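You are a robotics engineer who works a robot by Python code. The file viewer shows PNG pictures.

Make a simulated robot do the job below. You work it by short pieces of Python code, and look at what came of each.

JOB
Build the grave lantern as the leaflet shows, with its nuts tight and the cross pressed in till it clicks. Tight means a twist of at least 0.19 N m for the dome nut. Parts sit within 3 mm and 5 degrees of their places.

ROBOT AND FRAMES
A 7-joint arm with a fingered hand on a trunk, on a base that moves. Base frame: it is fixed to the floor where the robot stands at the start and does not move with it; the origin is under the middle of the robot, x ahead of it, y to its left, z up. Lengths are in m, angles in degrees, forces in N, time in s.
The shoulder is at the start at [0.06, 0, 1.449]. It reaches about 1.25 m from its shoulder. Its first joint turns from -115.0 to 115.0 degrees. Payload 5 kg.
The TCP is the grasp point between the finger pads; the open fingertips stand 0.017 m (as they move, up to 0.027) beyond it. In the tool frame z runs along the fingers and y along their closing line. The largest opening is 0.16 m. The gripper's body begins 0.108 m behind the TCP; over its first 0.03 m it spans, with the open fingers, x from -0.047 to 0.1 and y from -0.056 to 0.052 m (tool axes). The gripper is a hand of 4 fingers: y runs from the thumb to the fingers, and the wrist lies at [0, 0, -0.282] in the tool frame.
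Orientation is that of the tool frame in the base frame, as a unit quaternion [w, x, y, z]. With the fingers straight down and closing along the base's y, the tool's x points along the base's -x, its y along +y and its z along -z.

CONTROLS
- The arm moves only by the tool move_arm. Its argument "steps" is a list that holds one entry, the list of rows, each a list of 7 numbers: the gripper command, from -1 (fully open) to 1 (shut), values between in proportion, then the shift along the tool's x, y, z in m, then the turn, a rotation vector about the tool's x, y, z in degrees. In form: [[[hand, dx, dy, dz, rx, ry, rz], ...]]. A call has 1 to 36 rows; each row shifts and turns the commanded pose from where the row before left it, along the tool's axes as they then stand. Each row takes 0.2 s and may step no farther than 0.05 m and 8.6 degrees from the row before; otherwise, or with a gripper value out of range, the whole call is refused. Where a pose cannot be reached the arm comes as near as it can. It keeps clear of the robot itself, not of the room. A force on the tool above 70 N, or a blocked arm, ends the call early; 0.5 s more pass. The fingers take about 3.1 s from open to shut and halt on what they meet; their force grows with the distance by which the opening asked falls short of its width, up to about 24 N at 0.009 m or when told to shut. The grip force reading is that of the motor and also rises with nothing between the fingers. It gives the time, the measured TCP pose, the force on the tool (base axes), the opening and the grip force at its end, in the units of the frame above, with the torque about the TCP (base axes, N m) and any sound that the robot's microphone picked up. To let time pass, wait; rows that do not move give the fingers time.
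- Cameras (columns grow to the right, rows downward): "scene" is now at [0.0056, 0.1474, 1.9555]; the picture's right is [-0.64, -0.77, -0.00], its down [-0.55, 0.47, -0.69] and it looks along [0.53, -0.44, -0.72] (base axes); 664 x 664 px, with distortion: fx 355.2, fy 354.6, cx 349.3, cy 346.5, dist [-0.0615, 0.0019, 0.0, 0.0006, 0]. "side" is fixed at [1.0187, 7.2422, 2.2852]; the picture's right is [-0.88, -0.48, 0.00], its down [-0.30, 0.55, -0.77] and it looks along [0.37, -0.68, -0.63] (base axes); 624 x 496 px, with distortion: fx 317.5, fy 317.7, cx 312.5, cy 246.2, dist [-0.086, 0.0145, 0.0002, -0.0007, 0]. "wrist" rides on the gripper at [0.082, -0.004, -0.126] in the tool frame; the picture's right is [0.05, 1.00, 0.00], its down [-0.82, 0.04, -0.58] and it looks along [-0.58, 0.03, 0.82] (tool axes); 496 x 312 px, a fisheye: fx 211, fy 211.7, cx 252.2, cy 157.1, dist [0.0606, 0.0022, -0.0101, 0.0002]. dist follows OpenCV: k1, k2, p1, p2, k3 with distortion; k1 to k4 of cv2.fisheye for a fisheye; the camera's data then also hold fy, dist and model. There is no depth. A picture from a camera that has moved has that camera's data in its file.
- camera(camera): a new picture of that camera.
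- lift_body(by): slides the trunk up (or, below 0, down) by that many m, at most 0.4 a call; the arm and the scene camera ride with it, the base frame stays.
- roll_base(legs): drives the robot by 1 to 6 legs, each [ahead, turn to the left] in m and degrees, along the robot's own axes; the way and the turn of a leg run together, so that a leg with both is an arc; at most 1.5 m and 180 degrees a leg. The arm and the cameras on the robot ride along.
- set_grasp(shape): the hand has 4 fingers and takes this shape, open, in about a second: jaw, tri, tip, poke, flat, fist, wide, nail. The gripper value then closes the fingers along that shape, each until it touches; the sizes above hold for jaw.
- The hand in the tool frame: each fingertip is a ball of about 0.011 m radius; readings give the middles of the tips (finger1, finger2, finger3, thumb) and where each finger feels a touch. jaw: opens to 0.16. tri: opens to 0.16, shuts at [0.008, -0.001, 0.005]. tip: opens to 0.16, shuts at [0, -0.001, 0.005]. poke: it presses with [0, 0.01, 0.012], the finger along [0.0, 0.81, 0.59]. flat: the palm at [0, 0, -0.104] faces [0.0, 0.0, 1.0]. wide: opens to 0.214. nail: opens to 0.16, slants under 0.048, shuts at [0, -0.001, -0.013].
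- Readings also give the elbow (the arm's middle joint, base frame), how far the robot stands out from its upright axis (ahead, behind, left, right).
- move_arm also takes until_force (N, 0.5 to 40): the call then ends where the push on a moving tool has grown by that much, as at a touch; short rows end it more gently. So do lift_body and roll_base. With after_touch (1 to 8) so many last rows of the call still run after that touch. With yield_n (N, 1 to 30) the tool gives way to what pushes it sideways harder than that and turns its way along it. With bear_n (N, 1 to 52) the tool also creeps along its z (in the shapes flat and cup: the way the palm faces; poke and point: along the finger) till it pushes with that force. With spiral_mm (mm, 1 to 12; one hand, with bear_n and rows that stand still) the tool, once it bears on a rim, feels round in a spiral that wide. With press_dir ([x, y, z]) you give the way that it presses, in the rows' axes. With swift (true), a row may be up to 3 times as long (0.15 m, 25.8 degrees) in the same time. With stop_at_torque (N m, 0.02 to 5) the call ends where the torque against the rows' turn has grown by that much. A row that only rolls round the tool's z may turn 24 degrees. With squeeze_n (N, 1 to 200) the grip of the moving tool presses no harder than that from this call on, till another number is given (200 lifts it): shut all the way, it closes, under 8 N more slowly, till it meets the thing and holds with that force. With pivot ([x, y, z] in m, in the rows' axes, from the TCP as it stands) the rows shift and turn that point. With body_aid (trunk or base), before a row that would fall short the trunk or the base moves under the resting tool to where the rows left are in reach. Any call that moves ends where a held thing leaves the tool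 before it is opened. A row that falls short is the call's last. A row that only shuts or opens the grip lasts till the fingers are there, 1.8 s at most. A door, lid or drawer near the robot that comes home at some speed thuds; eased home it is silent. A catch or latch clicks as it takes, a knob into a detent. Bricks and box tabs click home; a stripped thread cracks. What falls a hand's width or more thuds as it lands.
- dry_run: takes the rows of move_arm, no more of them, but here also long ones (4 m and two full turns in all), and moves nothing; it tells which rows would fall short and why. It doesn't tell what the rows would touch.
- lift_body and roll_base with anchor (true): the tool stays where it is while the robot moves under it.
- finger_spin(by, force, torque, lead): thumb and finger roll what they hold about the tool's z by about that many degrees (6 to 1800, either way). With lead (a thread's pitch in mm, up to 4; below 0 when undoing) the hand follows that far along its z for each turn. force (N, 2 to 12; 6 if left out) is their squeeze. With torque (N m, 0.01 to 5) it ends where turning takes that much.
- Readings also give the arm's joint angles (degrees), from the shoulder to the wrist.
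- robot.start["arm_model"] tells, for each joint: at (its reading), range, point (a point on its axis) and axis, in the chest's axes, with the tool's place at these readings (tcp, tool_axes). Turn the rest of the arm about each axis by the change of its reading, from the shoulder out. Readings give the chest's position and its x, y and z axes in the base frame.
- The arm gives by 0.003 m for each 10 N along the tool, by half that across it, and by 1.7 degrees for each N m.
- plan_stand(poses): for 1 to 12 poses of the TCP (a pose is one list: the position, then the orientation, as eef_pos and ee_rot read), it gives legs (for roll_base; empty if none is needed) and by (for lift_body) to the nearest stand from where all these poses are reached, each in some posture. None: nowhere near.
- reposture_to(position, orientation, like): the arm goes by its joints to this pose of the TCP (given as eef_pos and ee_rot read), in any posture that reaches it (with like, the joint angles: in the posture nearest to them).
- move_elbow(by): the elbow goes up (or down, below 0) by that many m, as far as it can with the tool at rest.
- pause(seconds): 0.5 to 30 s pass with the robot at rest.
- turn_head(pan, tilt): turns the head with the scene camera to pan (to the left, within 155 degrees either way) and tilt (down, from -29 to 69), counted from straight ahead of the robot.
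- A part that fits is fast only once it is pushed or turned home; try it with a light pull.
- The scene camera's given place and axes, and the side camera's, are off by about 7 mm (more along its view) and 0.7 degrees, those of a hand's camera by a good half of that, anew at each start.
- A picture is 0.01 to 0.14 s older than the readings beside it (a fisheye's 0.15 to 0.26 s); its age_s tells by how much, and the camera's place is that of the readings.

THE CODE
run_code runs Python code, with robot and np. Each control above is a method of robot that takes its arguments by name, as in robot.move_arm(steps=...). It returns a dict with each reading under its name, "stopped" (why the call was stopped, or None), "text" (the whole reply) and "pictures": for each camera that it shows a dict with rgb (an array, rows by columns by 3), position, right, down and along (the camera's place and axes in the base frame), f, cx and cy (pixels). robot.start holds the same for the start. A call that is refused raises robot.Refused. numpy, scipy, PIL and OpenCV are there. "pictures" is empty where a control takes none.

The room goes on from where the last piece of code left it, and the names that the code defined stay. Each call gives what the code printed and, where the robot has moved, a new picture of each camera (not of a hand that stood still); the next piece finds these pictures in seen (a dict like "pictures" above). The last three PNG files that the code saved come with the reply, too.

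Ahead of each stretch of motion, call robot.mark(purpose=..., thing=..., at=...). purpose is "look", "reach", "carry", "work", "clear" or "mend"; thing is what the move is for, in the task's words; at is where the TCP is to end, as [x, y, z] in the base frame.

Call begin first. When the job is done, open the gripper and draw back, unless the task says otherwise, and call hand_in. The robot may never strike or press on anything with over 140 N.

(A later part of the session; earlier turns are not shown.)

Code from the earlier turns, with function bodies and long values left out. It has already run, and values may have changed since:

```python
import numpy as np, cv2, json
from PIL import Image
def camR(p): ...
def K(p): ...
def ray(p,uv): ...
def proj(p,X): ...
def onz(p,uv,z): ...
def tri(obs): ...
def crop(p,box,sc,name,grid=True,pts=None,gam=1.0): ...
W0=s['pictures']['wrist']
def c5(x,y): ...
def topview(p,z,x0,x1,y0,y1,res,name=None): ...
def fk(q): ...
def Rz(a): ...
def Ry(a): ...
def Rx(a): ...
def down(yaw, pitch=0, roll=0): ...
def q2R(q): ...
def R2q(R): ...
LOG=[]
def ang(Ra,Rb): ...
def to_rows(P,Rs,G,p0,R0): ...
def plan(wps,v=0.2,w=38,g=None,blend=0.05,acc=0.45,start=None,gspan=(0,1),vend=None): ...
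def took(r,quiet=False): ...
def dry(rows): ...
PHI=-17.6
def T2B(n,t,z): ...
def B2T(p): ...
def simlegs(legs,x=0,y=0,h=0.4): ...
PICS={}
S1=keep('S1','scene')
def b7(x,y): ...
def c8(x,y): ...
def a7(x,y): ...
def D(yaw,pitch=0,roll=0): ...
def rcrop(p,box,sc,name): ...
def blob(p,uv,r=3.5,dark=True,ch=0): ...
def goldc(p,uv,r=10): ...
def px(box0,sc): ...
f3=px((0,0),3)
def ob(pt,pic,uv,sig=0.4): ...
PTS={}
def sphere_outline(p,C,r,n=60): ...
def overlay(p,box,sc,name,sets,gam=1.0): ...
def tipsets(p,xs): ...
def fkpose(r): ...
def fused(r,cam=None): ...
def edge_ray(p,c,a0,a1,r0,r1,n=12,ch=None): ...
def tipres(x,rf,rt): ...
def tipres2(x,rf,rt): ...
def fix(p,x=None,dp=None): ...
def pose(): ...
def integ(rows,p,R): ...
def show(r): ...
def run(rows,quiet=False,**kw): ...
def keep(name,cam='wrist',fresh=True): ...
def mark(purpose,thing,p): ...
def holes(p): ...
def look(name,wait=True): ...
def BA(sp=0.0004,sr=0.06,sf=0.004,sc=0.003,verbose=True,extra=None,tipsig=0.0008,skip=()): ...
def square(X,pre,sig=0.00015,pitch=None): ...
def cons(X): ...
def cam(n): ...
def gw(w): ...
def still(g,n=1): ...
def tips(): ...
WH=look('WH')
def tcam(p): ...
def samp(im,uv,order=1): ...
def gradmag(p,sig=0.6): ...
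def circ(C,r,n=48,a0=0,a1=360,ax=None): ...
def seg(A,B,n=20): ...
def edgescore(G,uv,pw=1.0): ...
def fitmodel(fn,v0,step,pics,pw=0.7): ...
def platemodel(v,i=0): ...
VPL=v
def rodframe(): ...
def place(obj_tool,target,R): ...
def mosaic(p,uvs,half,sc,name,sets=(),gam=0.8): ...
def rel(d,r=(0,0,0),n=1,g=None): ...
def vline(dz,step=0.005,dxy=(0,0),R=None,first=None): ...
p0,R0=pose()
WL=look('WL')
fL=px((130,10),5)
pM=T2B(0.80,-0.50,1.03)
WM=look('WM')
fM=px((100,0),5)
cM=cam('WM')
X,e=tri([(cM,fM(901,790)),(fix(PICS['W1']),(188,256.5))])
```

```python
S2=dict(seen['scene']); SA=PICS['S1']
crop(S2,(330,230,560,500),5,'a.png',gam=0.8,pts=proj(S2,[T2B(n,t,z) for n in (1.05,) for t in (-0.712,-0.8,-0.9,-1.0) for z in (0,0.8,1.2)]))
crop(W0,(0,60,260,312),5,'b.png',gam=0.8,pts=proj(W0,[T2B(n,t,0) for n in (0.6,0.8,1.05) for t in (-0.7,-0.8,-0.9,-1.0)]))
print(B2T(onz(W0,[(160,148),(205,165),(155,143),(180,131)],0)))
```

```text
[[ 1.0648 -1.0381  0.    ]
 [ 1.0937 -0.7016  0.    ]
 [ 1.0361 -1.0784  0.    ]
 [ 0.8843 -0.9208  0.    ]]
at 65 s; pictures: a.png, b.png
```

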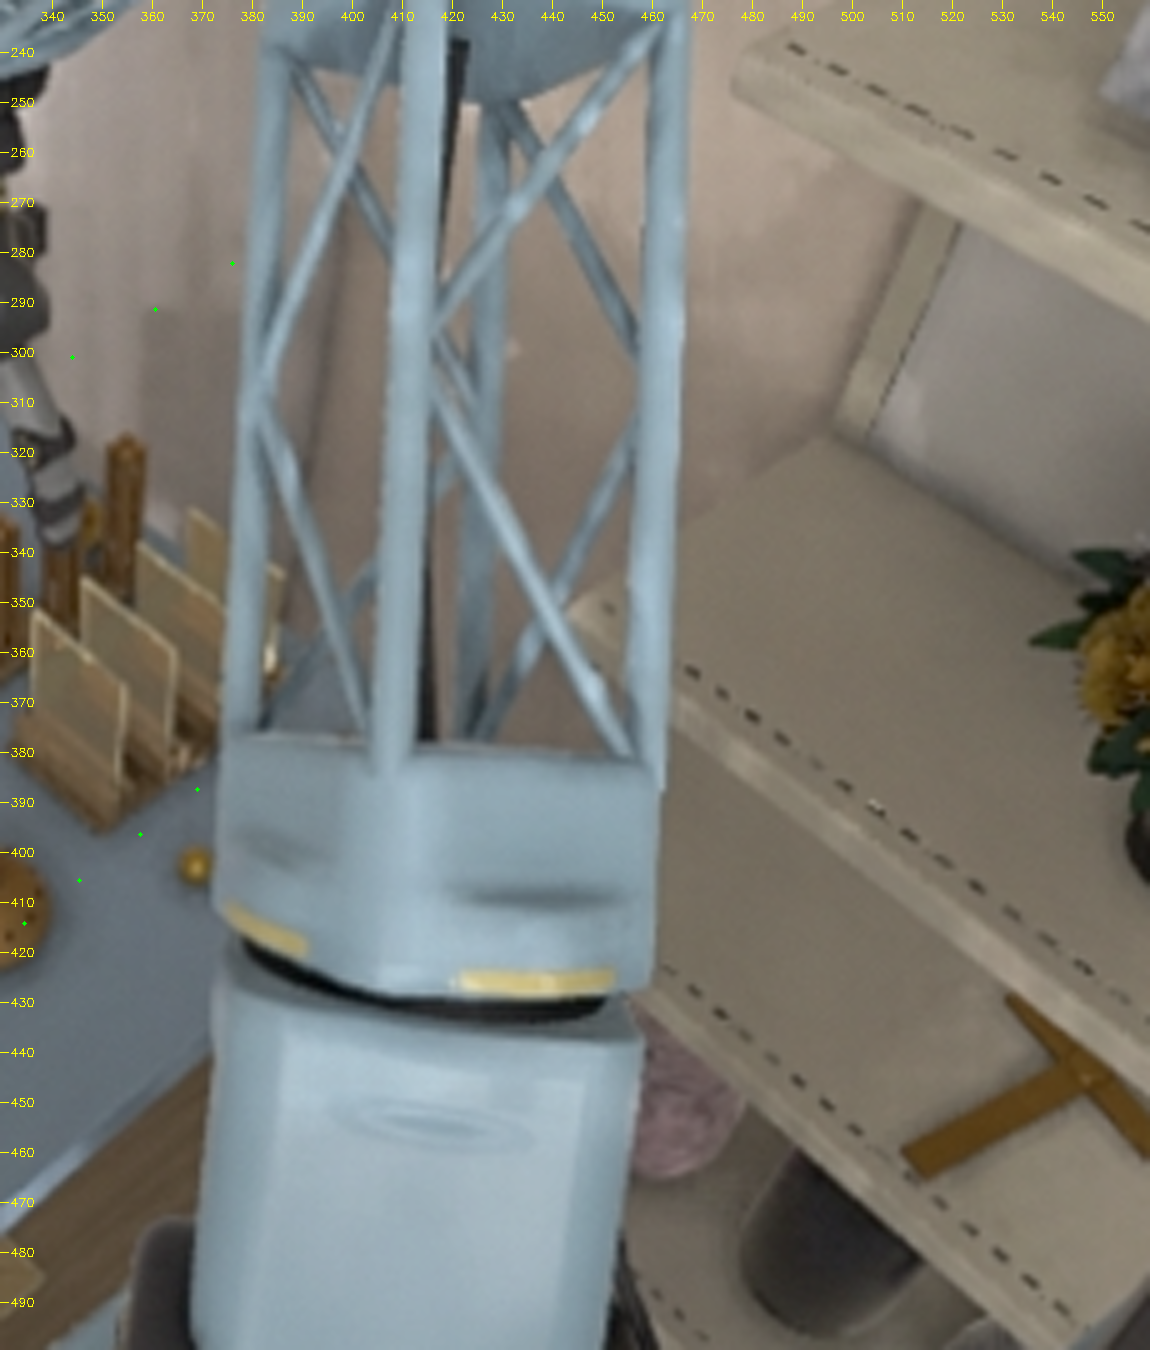

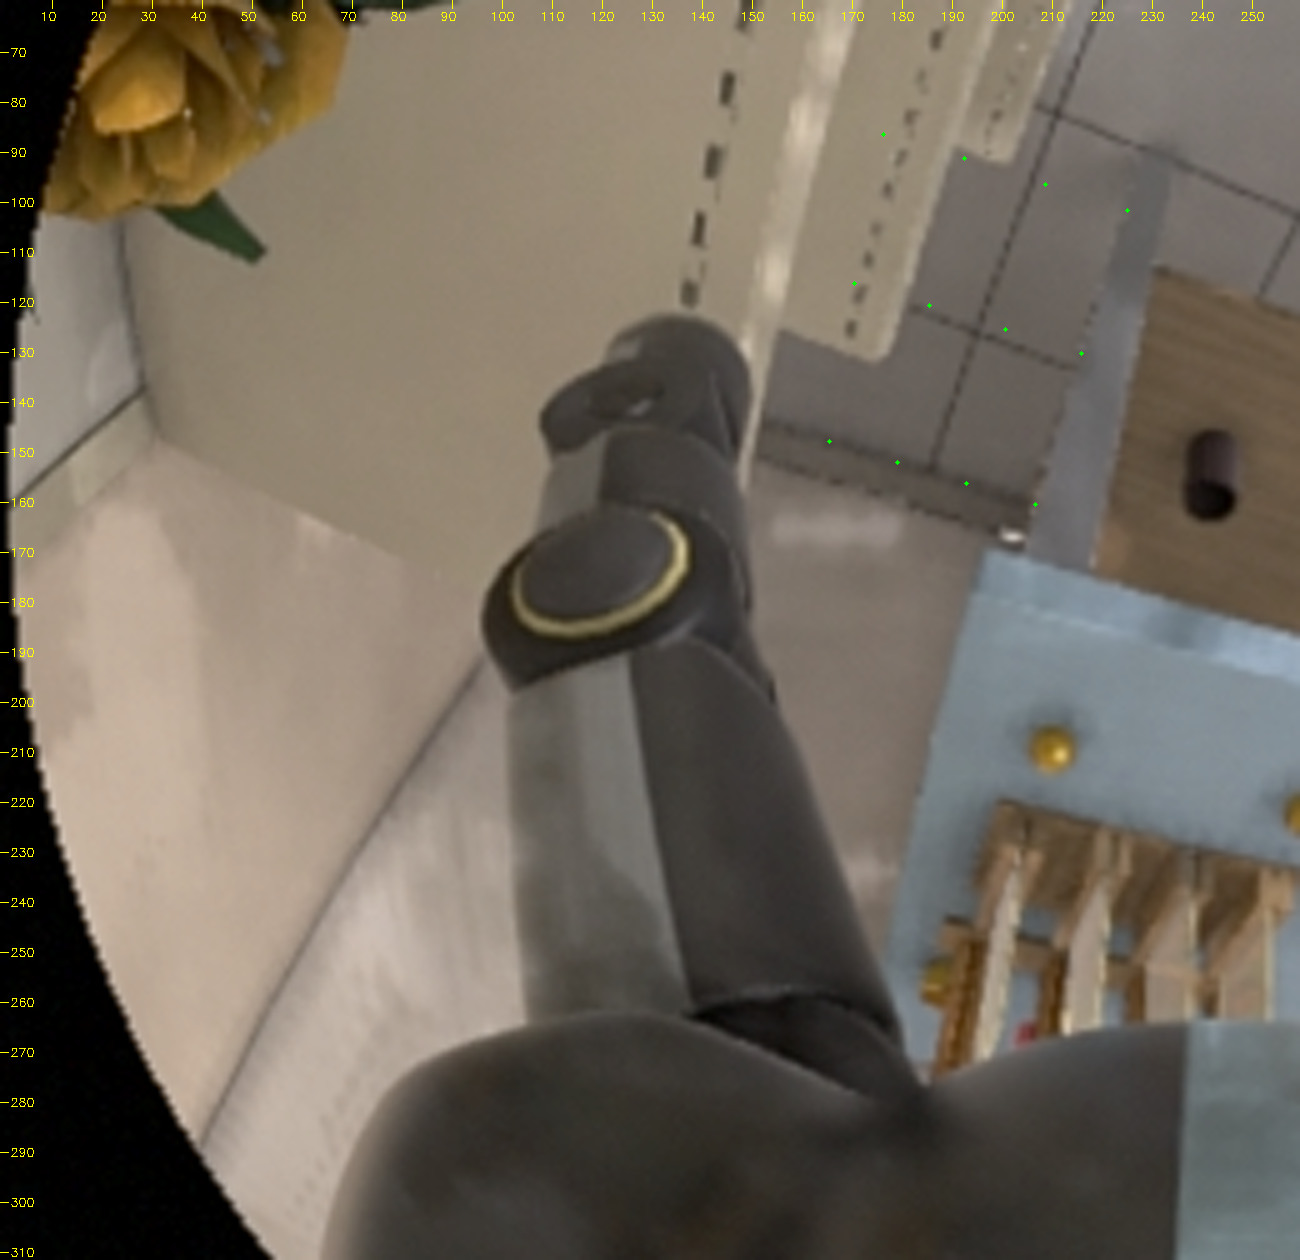

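```python
pN=T2B(0.882,-0.661,0.965)
mark('reach','candle cup',pN)
run(plan([(T2B(0.875,-0.65,1.005),D(190,3)),(pN,D(180,4))],v=0.2,w=38,acc=0.4,g=gw(0.075),blend=0.03))
WN=look('WN'); tips(); crop(WN,(100,0,400,280),5,'a.png',gam=0.8)
```

```text
t 68.1 ntz [ 0.8816 -0.662   0.9645] ypr [179.66   3.88  -0.33] F [ 0.4 -0.2 -0.1] M [ 0.03  0.01 -0.03] w 0.079 gf 5.2 q [35.7, 62.3, 4.3, 61.2, -6.8, 60.0, 57.3]  
tips [[0.0298, 0.0478, 0.0078], [-0.0001, 0.0476, 0.0058], [-0.0303, 0.048, 0.0054], [-0.0002, -0.0499, 0.0057]] {}
at 69 s; pictures: scene, wrist, side, a.png
```

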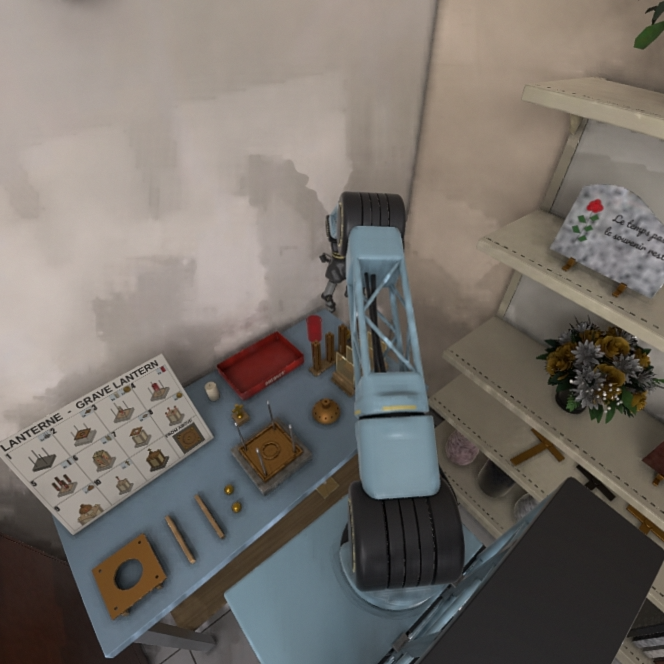

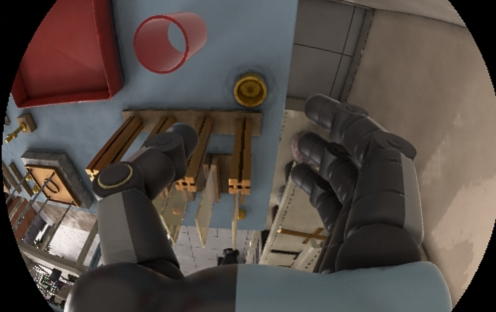

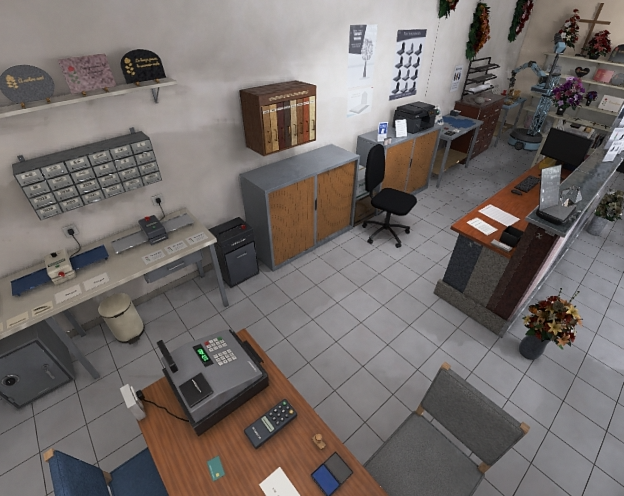

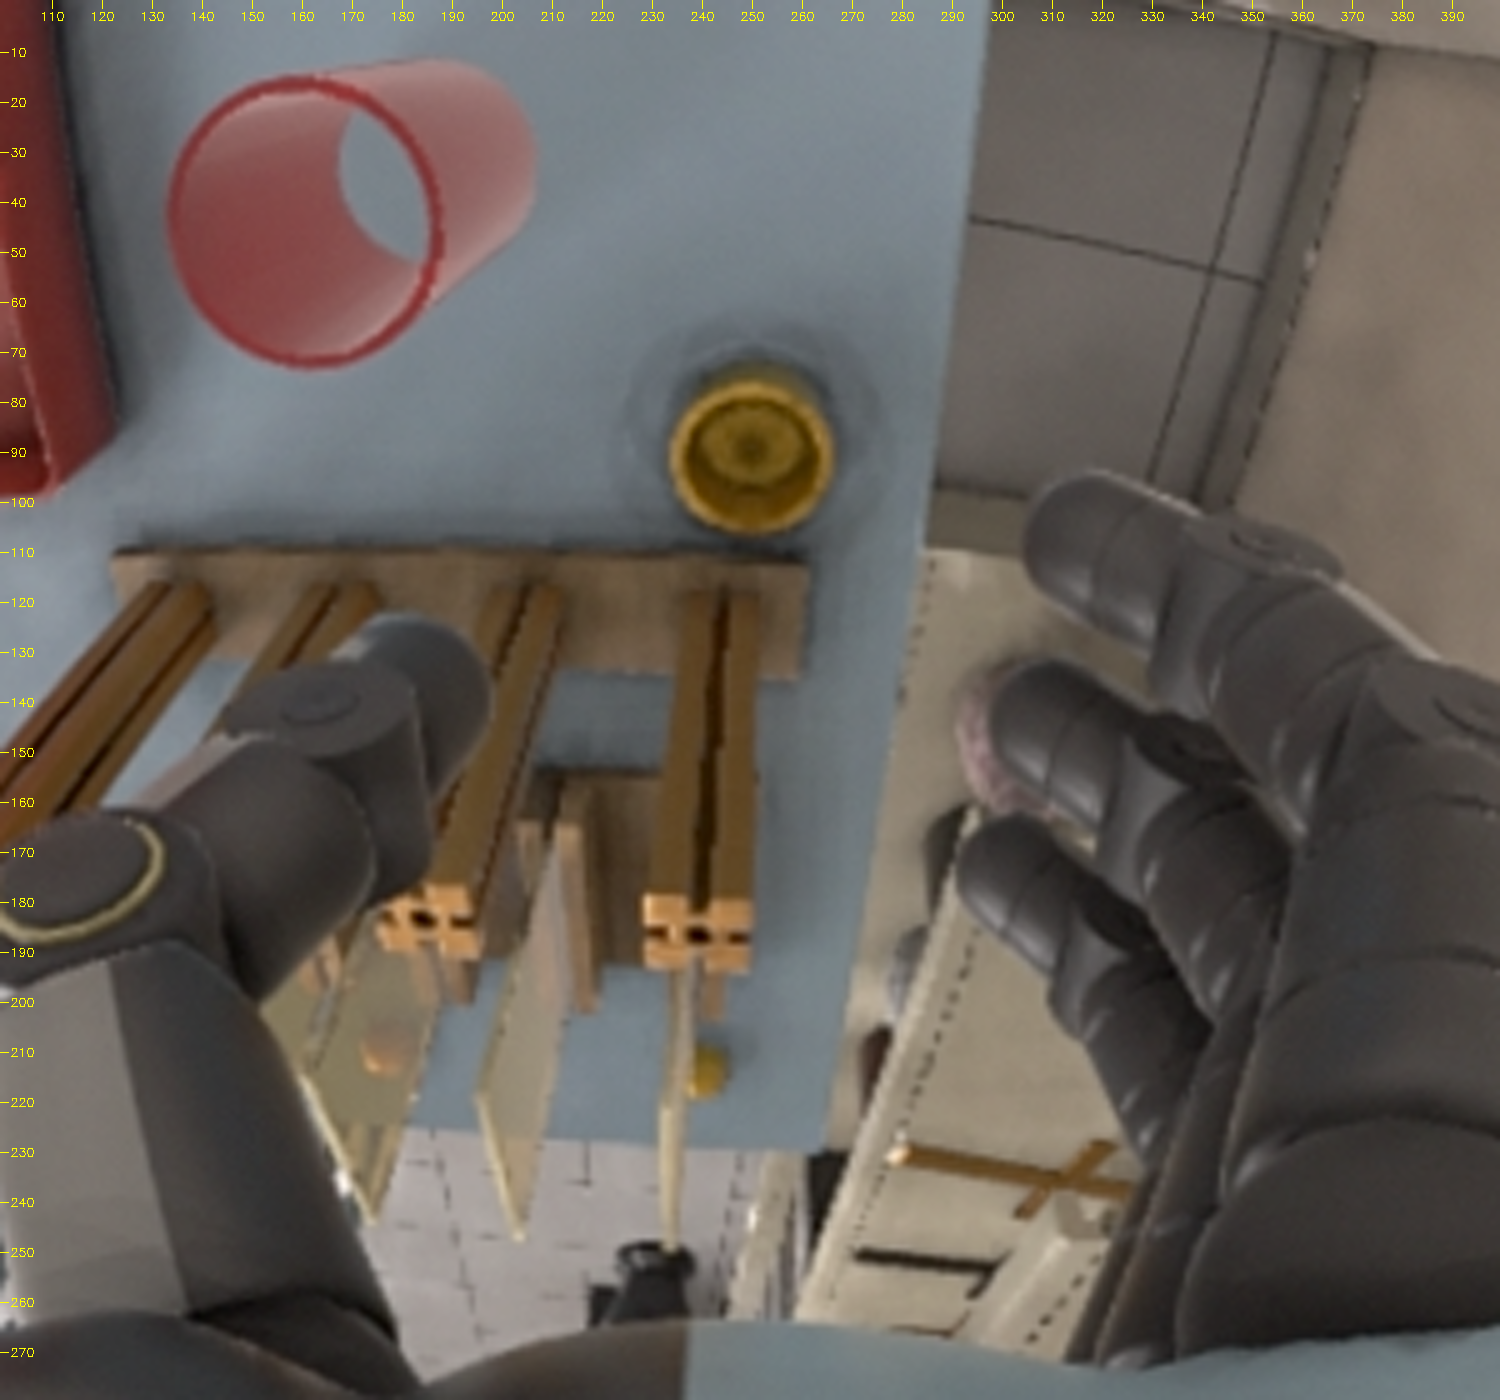

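```python
for k,m,n_ in [('post4',fM(750,999),fM(698,934)),('post3',fM(762,845),fM(422,918))]:
    ob(k,'WM',blob(WM,m,2.5),0.3); ob(k,'WN',blob(WN,n_,2.8),0.3)
ob('pane4F','WN',fM(670,1250),0.7); ob('pane4B','WN',fM(669,1107),1.0); ob('pane4B','WM',fM(516,951),0.7)
ob('pane3F','WN',fM(520,1238),0.7); ob('pane3B','WN',fM(482,1100),0.7); ob('pane3B','WM',fM(498,825),0.7); ob('pane3F','WB',f3(1427,405),0.7)
ob('nutD','WN',fM(703,1072),1.0)
BA(verbose=['rod','pane','nut','post'],extra=cons)
cM,cN=cam('WM'),cam('WN')
def TB(P): return np.array(P)@Rz(PHI).T
def cupm(v,i): 
    n,t,z,ro,ri=v; return [TB(circ([n,t,z],ro)),TB(circ([n,t,z],ri))]
v,sc=fitmodel(cupm,[0.8675,-0.660,0.821,0.022,0.0195],[.001,.001,.002,.001,.001],[cM,cN]); print('cup',v,sc); CUP=v
def glm(v,i):
    n,t,z,ro,ri,zb=v
    return [TB(circ([n,t,z],ro,60)),TB(circ([n,t,z],ri,60)),TB(circ([n,t,zb],ro,30,-130,30))] if i==1 else [TB(circ([n,t,z],ro,30,90,270)),TB(circ([n,t,zb],ro,30,60,200))]
print(B2T(onz(cN,[fM(305,222)],0.89)),B2T(onz(cN,[fM(437,160)],0.80)))
g,sc=fitmodel(glm,[0.941,-0.572,0.89,0.028,0.026,0.80],[.001,.001,.002,.001,.001,.002],[cM,cN]); print('glass',g,sc); GL=g
overlay(WN,(120,0,280,120),9,'a.png',[np.vstack([proj(cN,l) for l in cupm(v,1)+glm(g,1)]),proj(cN,TB(circ([v[0],v[1],0.80],v[3])))],gam=0.8)
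overlay(WM,(255,95,365,180),12,'b.png',[np.vstack([proj(cM,l) for l in cupm(v,0)+glm(g,0)]),proj(cM,TB(circ([v[0],v[1],0.80],v[3])))],gam=0.8)
```

```text
cost 43.3 n 256 cal mm [ 0.44  1.8  -6.04] +- [0.41 0.48 0.49] deg [ 0.02  0.13 -0.56] +- [0.17 0.16 0.11] f,c [ 0.0017 -0.0016 -0.0004] [0.0023 0.0027 0.0026]
WA [-0.28 -1.24 -0.36] [ 0.01 -0.31 -0.51]
WB [ 0.34 -0.05 -0.04] [ 0.02 -0.05 -0.64]
WC [0.04 0.05 0.84] [0.09 0.18 0.02]
WD [-1.5  -3.73  0.66] [-0.55  0.22 -0.08]
WE [ 0.83  0.11 -0.18] [ 0.18 -0.3  -0.19]
WF [ 0.11 -0.07  0.03] [-0.01 -0.01  0.  ]
WH [ 0.09  0.09 -0.03] [ 0.01 -0.    0.01]
WK [-0.05  0.02 -0.07] [-0.    0.   -0.01]
WL [-0.1   0.27 -0.11] [ 0.03 -0.01  0.05]
WM [-0.11 -0.22  0.2 ] [-0.02  0.01  0.  ]
WN [ 0.08  0.11 -0.06] [ 0.  0. -0.]
rodBL [ 0.6904 -0.1147  0.9799] [0.4 0.5 0.6] {'WA': (-0.3, 0.6), 'WB': (-0.2, -0.4), 'WC': (0.2, -0.2), 'WH': (0.3, 0.1), 'WL': (-0.4, 0.1)}
rodBR [ 0.6909 -0.2146  0.9799] [0.4 0.6 0.6] {'WA': (0.2, -0.1), 'WB': (0.3, 0.0), 'WC': (-0.0, -0.5), 'WH': (0.2, -0.4), 'WL': (0.2, -0.0)}
rodFR [ 0.591  -0.2151  0.9799] [0.4 0.6 0.6] {'WA': (0.1, -0.3), 'WB': (-0.2, 0.1), 'WC': (-0.1, 0.5), 'WH': (-0.3, -0.1), 'WL': (-0.0, 0.2)}
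rodFL [ 0.5905 -0.1152  0.9799] [0.4 0.5 0.6] {'WB': (0.2, -0.3), 'WC': (-0.2, 0.1), 'WH': (-0.2, 0.1), 'WL': (-0.2, -0.3)}
nutA [ 0.6333 -0.018   0.81  ] [0.5 0.6 0.8] {'WA': (-0.1, -0.4), 'WB': (-0.3, 0.0), 'WC': (0.1, 0.0), 'WE': (-0.1, -0.1), 'WF': (-0.1, 0.1)}
nutB [ 0.5785 -0.0081  0.81  ] [0.5 0.6 0.8] {'WB': (-0.1, -0.0), 'WC': (0.0, -0.1), 'WE': (-0.1, -0.0), 'WF': (-0.0, 0.2)}
nutC [ 0.5793 -0.5078  0.8084] [1.  1.1 1.5] {'WC': (-0.1, -0.1), 'WH': (0.0, 0.0), 'WL': (0.2, -0.1), 'WM': (-0.1, 0.1)}
nutD [ 0.5778 -0.653   0.809 ] [1.5 1.9 1.9] {'WB': (-0.0, 0.1), 'WC': (-0.1, -0.2), 'WL': (0.2, 0.0), 'WN': (0.1, 0.3)}
pane1F [ 0.6489 -0.5038  0.9319] [1.2 1.  1.6] {'WM': (0.1, 0.1), 'WB': (-0.4, 0.4), 'WL': (0.5, 0.1)}
pane1B [ 0.7346 -0.5047  0.9313] [0.9 1.1 1.8] {'WM': (0.1, -0.0), 'WB': (-0.2, -0.0), 'WL': (-0.1, 0.3)}
pane4F [ 0.6506 -0.6467  0.9334] [1.3 1.  1.3] {'WM': (0.2, -0.0), 'WB': (-0.3, -0.0), 'WN': (0.0, 0.3)}
post4 [ 0.8081 -0.6545  0.938 ] [0.6 0.5 0.8] {'WM': (-0.0, 0.1), 'WN': (-0.0, -0.0)}
post3 [ 0.8077 -0.5947  0.938 ] [0.5 0.5 0.7] {'WM': (0.0, -0.0), 'WN': (0.0, 0.0)}
pane4B [ 0.7357 -0.6467  0.9319] [1.4 1.2 1.6] {'WN': (-0.5, -0.8), 'WM': (-0.3, 0.4)}
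pane3F [ 0.651  -0.5976  0.9332] [1.5 1.3 1.5] {'WN': (0.1, 0.3), 'WB': (-0.2, -0.3)}
pane3B [ 0.735  -0.5968  0.9339] [1.1 0.9 1.3] {'WN': (-0.3, -0.5), 'WM': (-0.3, 0.4)}
cup [ 0.8676 -0.6607  0.8238  0.0177  0.0177] 0.7870745832807842
[[ 0.9413 -0.5737  0.89  ]] [[ 0.9423 -0.5739  0.8   ]]
glass [ 0.9403 -0.5724  0.8894  0.0286  0.0261  0.8012] 0.3742846634417407
at 69 s; pictures: a.png, b.png
```

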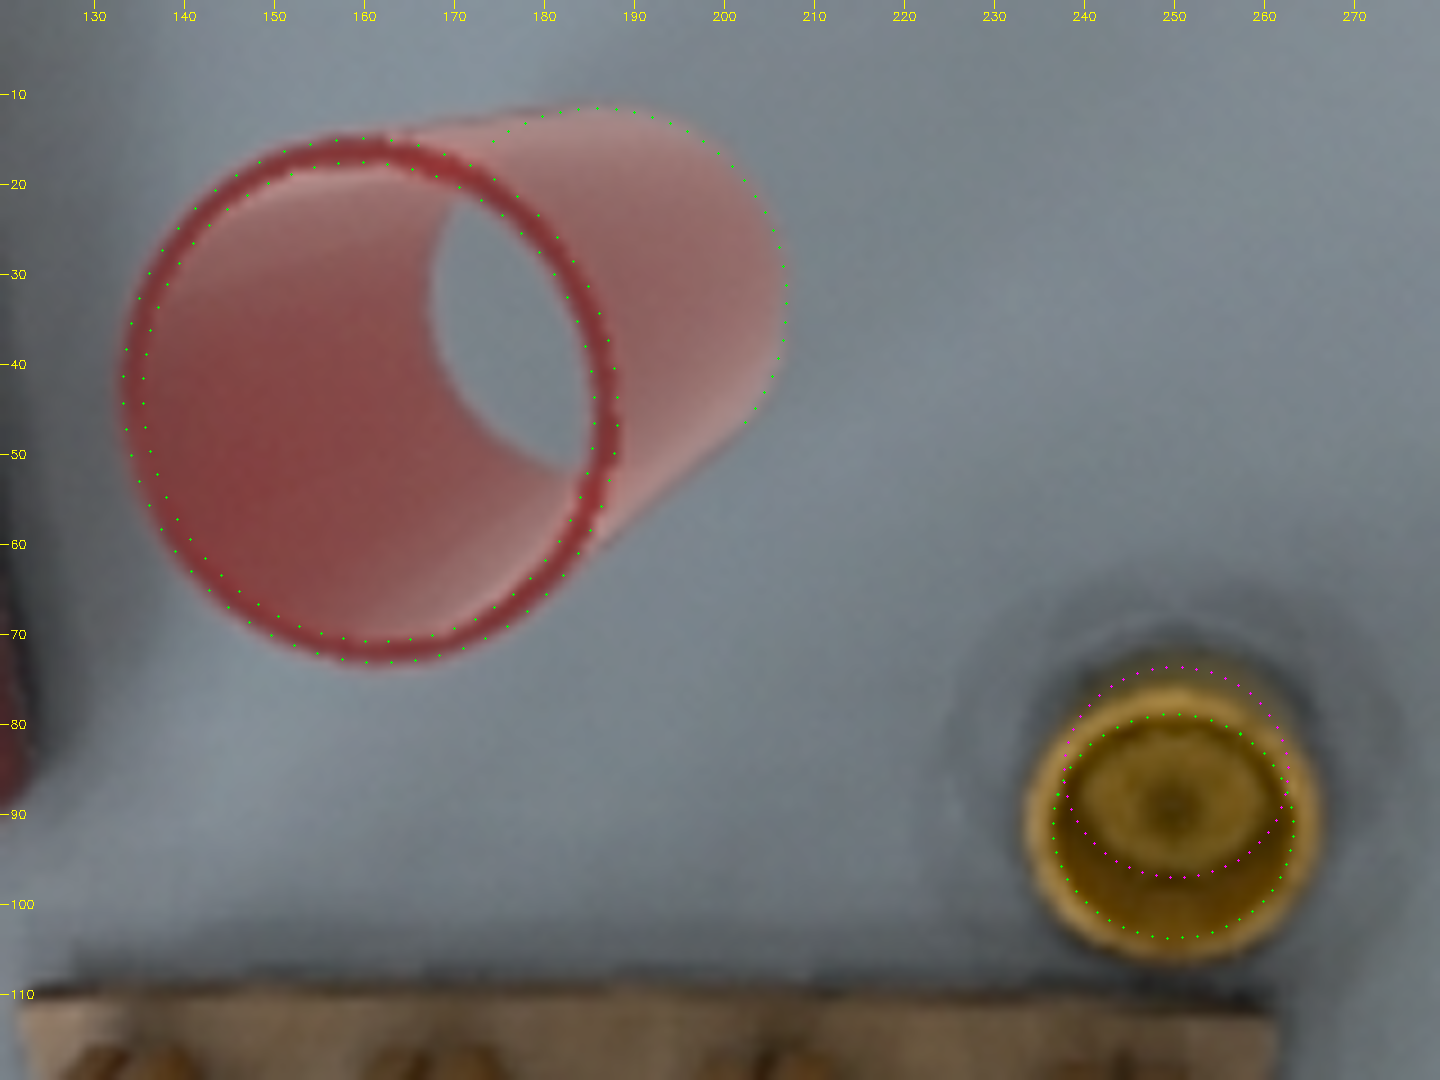

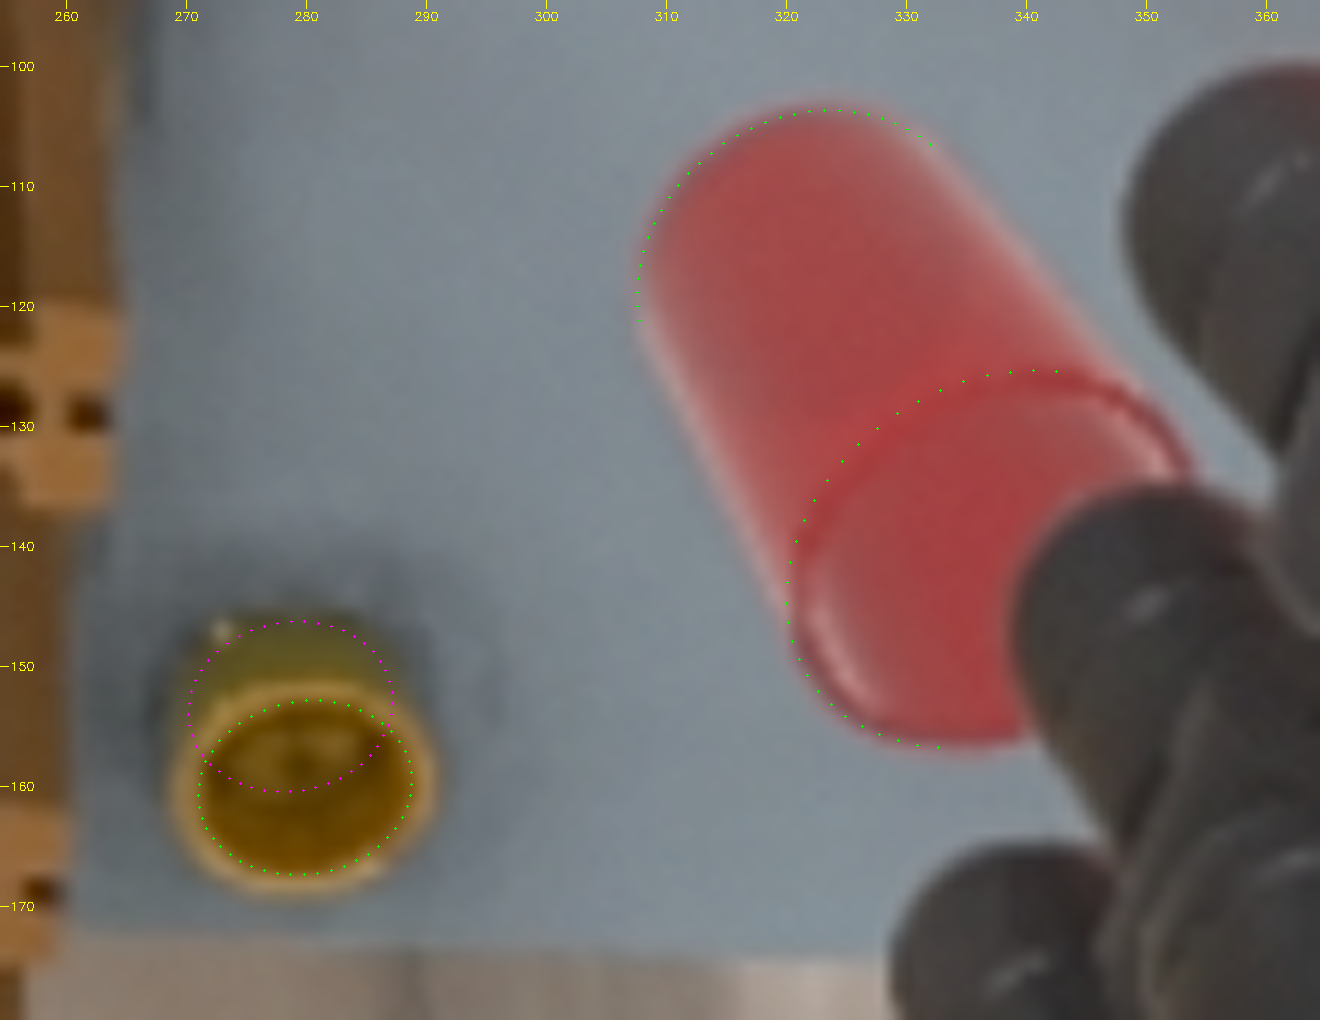

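```python
qH=tcam(WH)
def ringm(v,i):
    z,ro,ri=v; return [circ([VPL[0],VPL[1],z],ro,60,-100,100),circ([VPL[0],VPL[1],z],ri,60,80,280)]
v,sc=fitmodel(ringm,[0.005,0.0255,0.022],[.0005]*3,[qH]); print(v,sc)
overlay(WH,(200,100,295,180),14,'a.png',[np.vstack([proj(qH,circ([VPL[0],VPL[1],v[0]],r,60)) for r in v[1:]]),np.vstack([proj(qH,circ([VPL[0],VPL[1],0.0105],r,60)) for r in v[1:]])],gam=0.8)
v,sc=fitmodel(lambda v,i:[TB(circ(CUP[:3],v[0],40,90,270))],[0.0215],[.0005],[cN]); print('cup outer',v)
Rg=D(180,2.5); pO=place([0,0,0.006],T2B(CUP[0],CUP[1],0.818),Rg)
mark('reach','candle cup',pO)
run(plan([(pO+[0,0,0.035]+T2B(0.002,0,0),Rg),(pO,Rg)],v=0.1,acc=0.25,g=gw(0.062)),); tips()
WO=look('WO'); cO=fix(WO)
overlay(WO,(170,70,330,200),8,'b.png',[np.vstack([proj(cO,TB(circ(CUP[:3],r))) for r in (CUP[3],0.0215)])],gam=0.8)
```

```text
[0.0049 0.0255 0.0219] 0.5425509896362148
cup outer [0.0218]
t 70.9 ntz [ 0.8683 -0.6607  0.8235] ypr [-179.9     2.56    0.17] F [-0.1 -0.   0.9] M [-0.01 -0.   -0.01] w 0.0621 gf 0.1 q [36.5, 71.4, 4.6, 62.0, -8.2, 48.8, 57.4]  
tips [[0.0301, 0.0417, 0.0074], [-0.0002, 0.0416, 0.0065], [-0.0294, 0.0427, 0.0068], [0.0001, -0.0445, 0.0036]] {}
at 71 s; pictures: scene, wrist, side, a.png, b.png
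```

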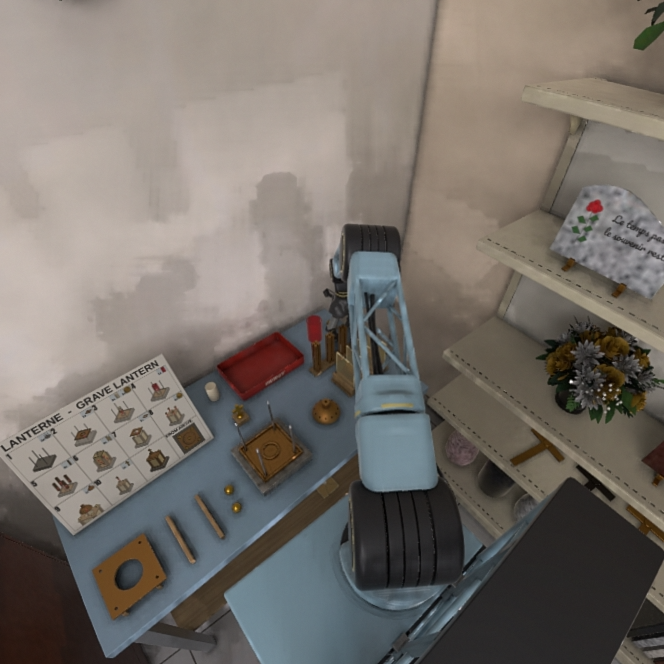

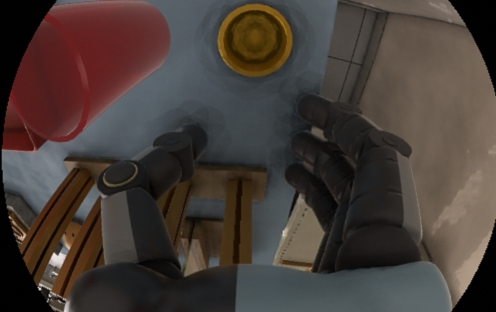

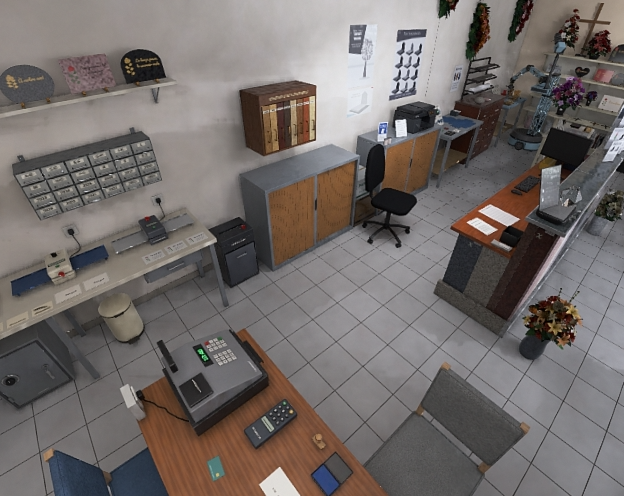

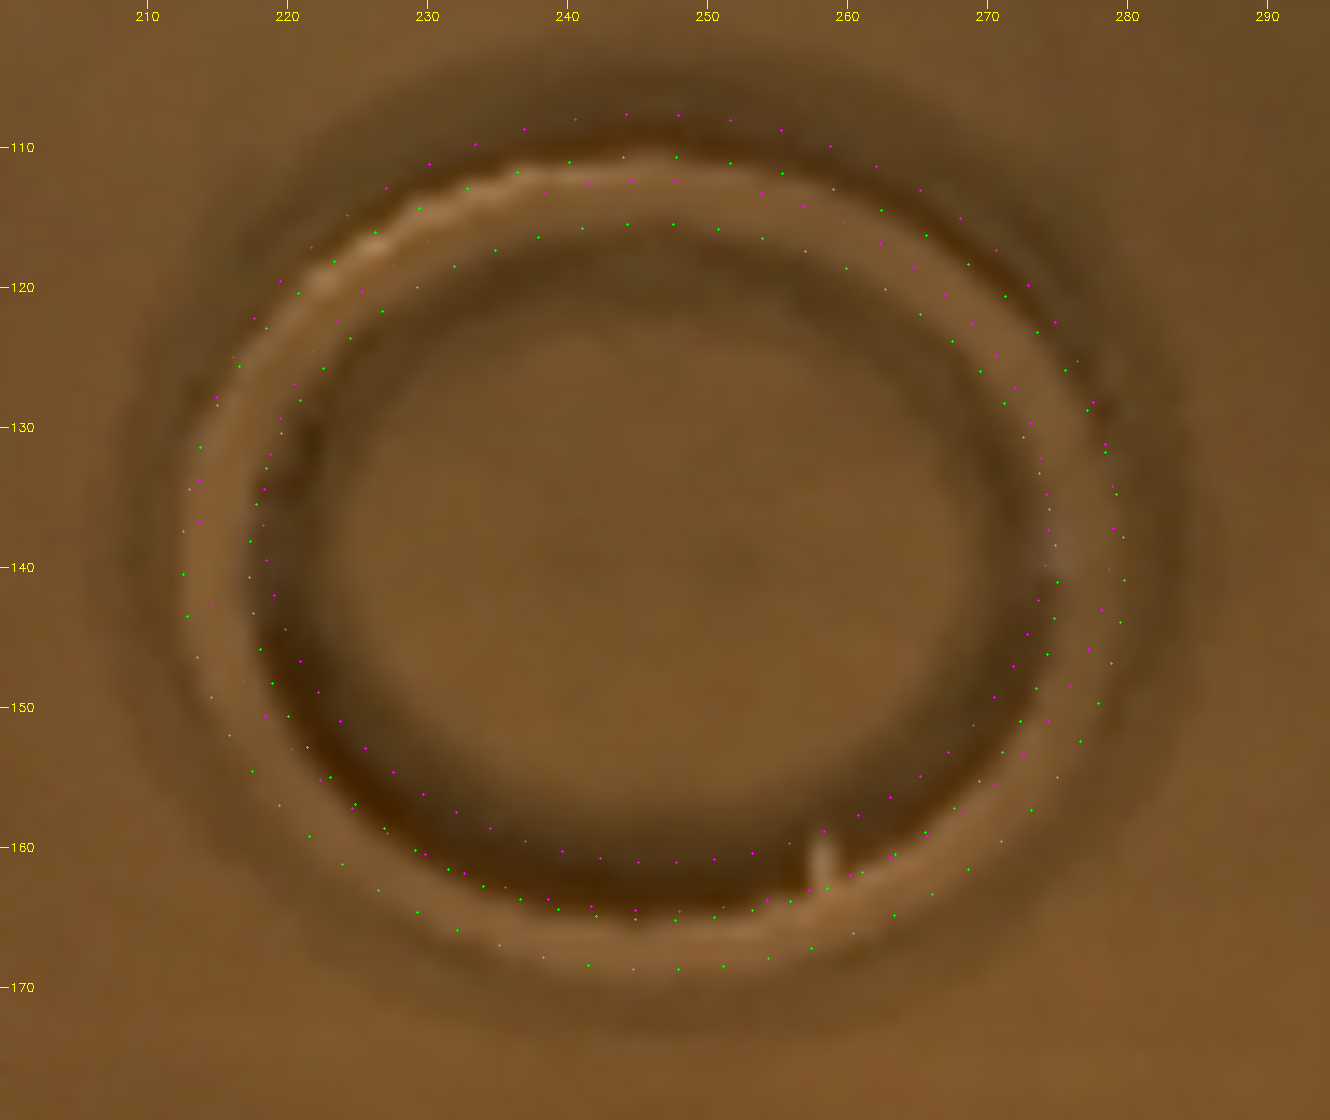

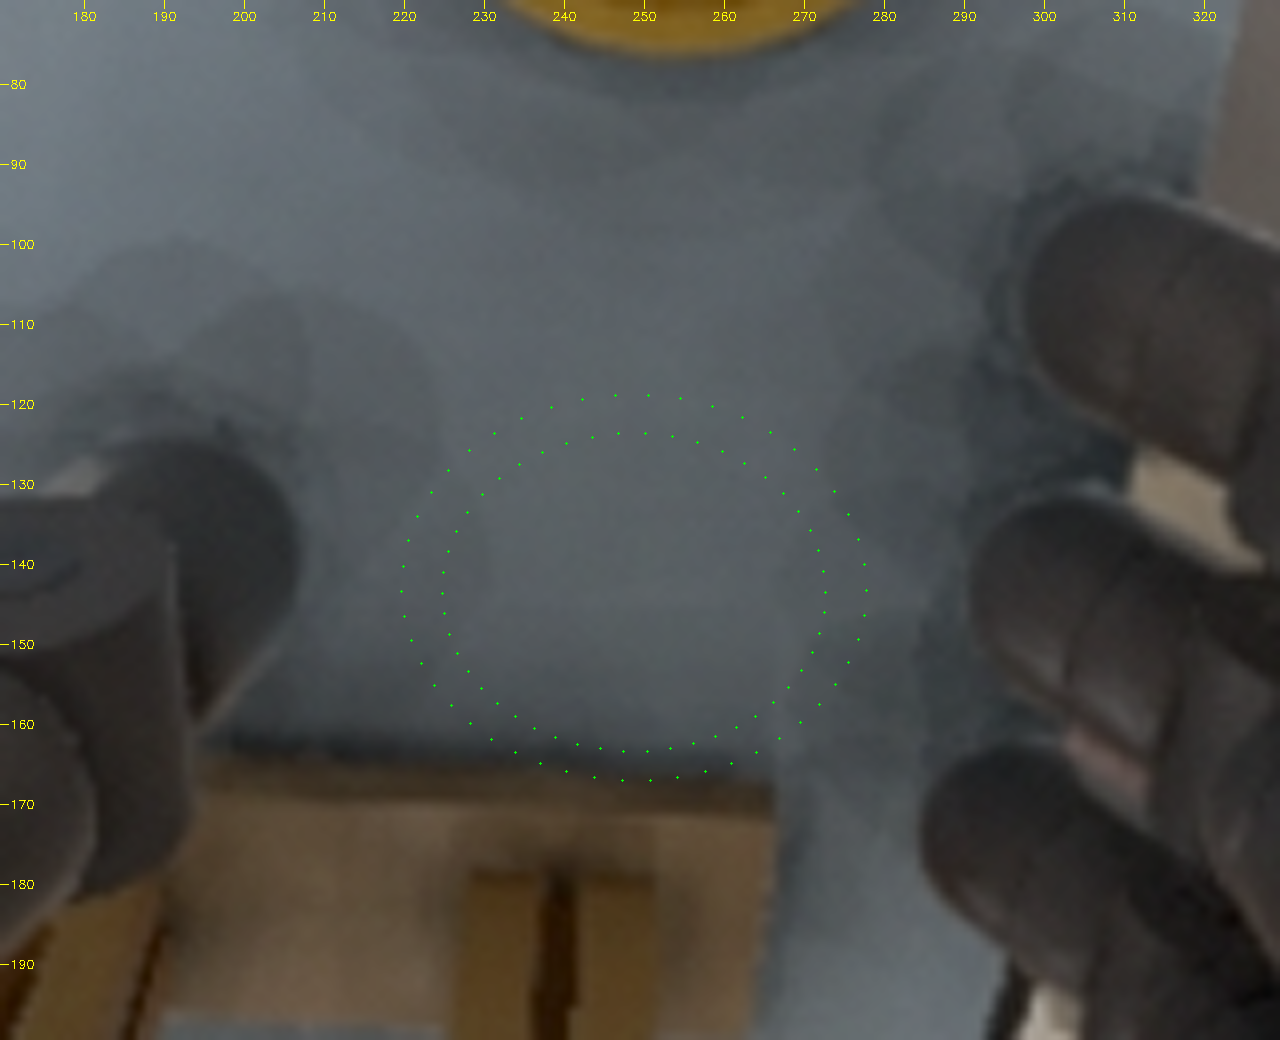

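```python
WO2=dict(seen['wrist']); WO2['tp'],WO2['tR']=WO['tp'],WO['tR']
print(B2T(onz(cO,[(255,40)],0.824)))
c0=B2T(onz(cO,[(255,40)],0.824))[0]
def cupm2(v,i): return [TB(circ([v[0],v[1],v[2]],0.0215)),TB(circ([v[0],v[1],v[2]],0.0178))]
v,sc=fitmodel(cupm2,c0,[.0005,.0005,.001],[cO]); print(v,sc)
v2,sc=fitmodel(cupm2,c0,[.0005,.0005,.001],[fix(WO2)]); print(v2,sc)
overlay(WO,(0,0,496,312),3,'a.png',[np.vstack([proj(cO,l) for l in cupm2(v,0)]),np.vstack([proj(cO,TB(circ([GL[0],GL[1],z],GL[3]))) for z in (0.8,GL[2])])],gam=0.8)
a=np.hstack([cv2.resize(p['rgb'][290:420,290:420],None,fx=6,fy=6,interpolation=cv2.INTER_CUBIC) for p in (S1,seen['scene'])]); Image.fromarray(a).save('b.png')
print(LOG[-2]['text'])
```

```text
[[ 0.9411 -0.6601  0.824 ]]
[ 0.9405 -0.6599  0.8255] 0.5395900552796612
[ 0.9405 -0.6599  0.8255] 0.5360312163561697
time_s: 70.9
eef_pos: [0.6286, -0.8922, 0.8242]
ee_rot: [-0.001, 0.988, -0.151, -0.023]
contact_force: [-0.1, 0.0, 0.9]
moment: [-0.01, 0.0, -0.01]
width: 0.0621
gripper_force: 0.1
shape: jaw
fingertips: [[0.0301, 0.0417, 0.0074], [-0.0002, 0.0416, 0.0065], [-0.0294, 0.0427, 0.0068], [0.0001, -0.0445, 0.0036]]
joint angles: [36.5, 71.4, 4.6, 62.0, -8.2, 48.8, 57.4]
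elbow: [0.4166, -0.6054, 1.3895]
joints allow a turn about the tool's z of: [140.0, -250.0]
trunk travel left (down, up): [-0.626, 0.364]
robot x, y, heading: [0.0932, -0.1811, -20.6]
stands out: [0.865, 0.31, 0.35, 0.566]
chest position: [0.0939, -0.1779, 1.2709]
chest axes: [[0.9359, -0.3523, -0.0002], [0.3523, 0.9359, 0.0001], [0.0002, -0.0002, 1.0]]
head pan, tilt: [-40.1, 46.4]
at 71 s; pictures: a.png, b.png
```

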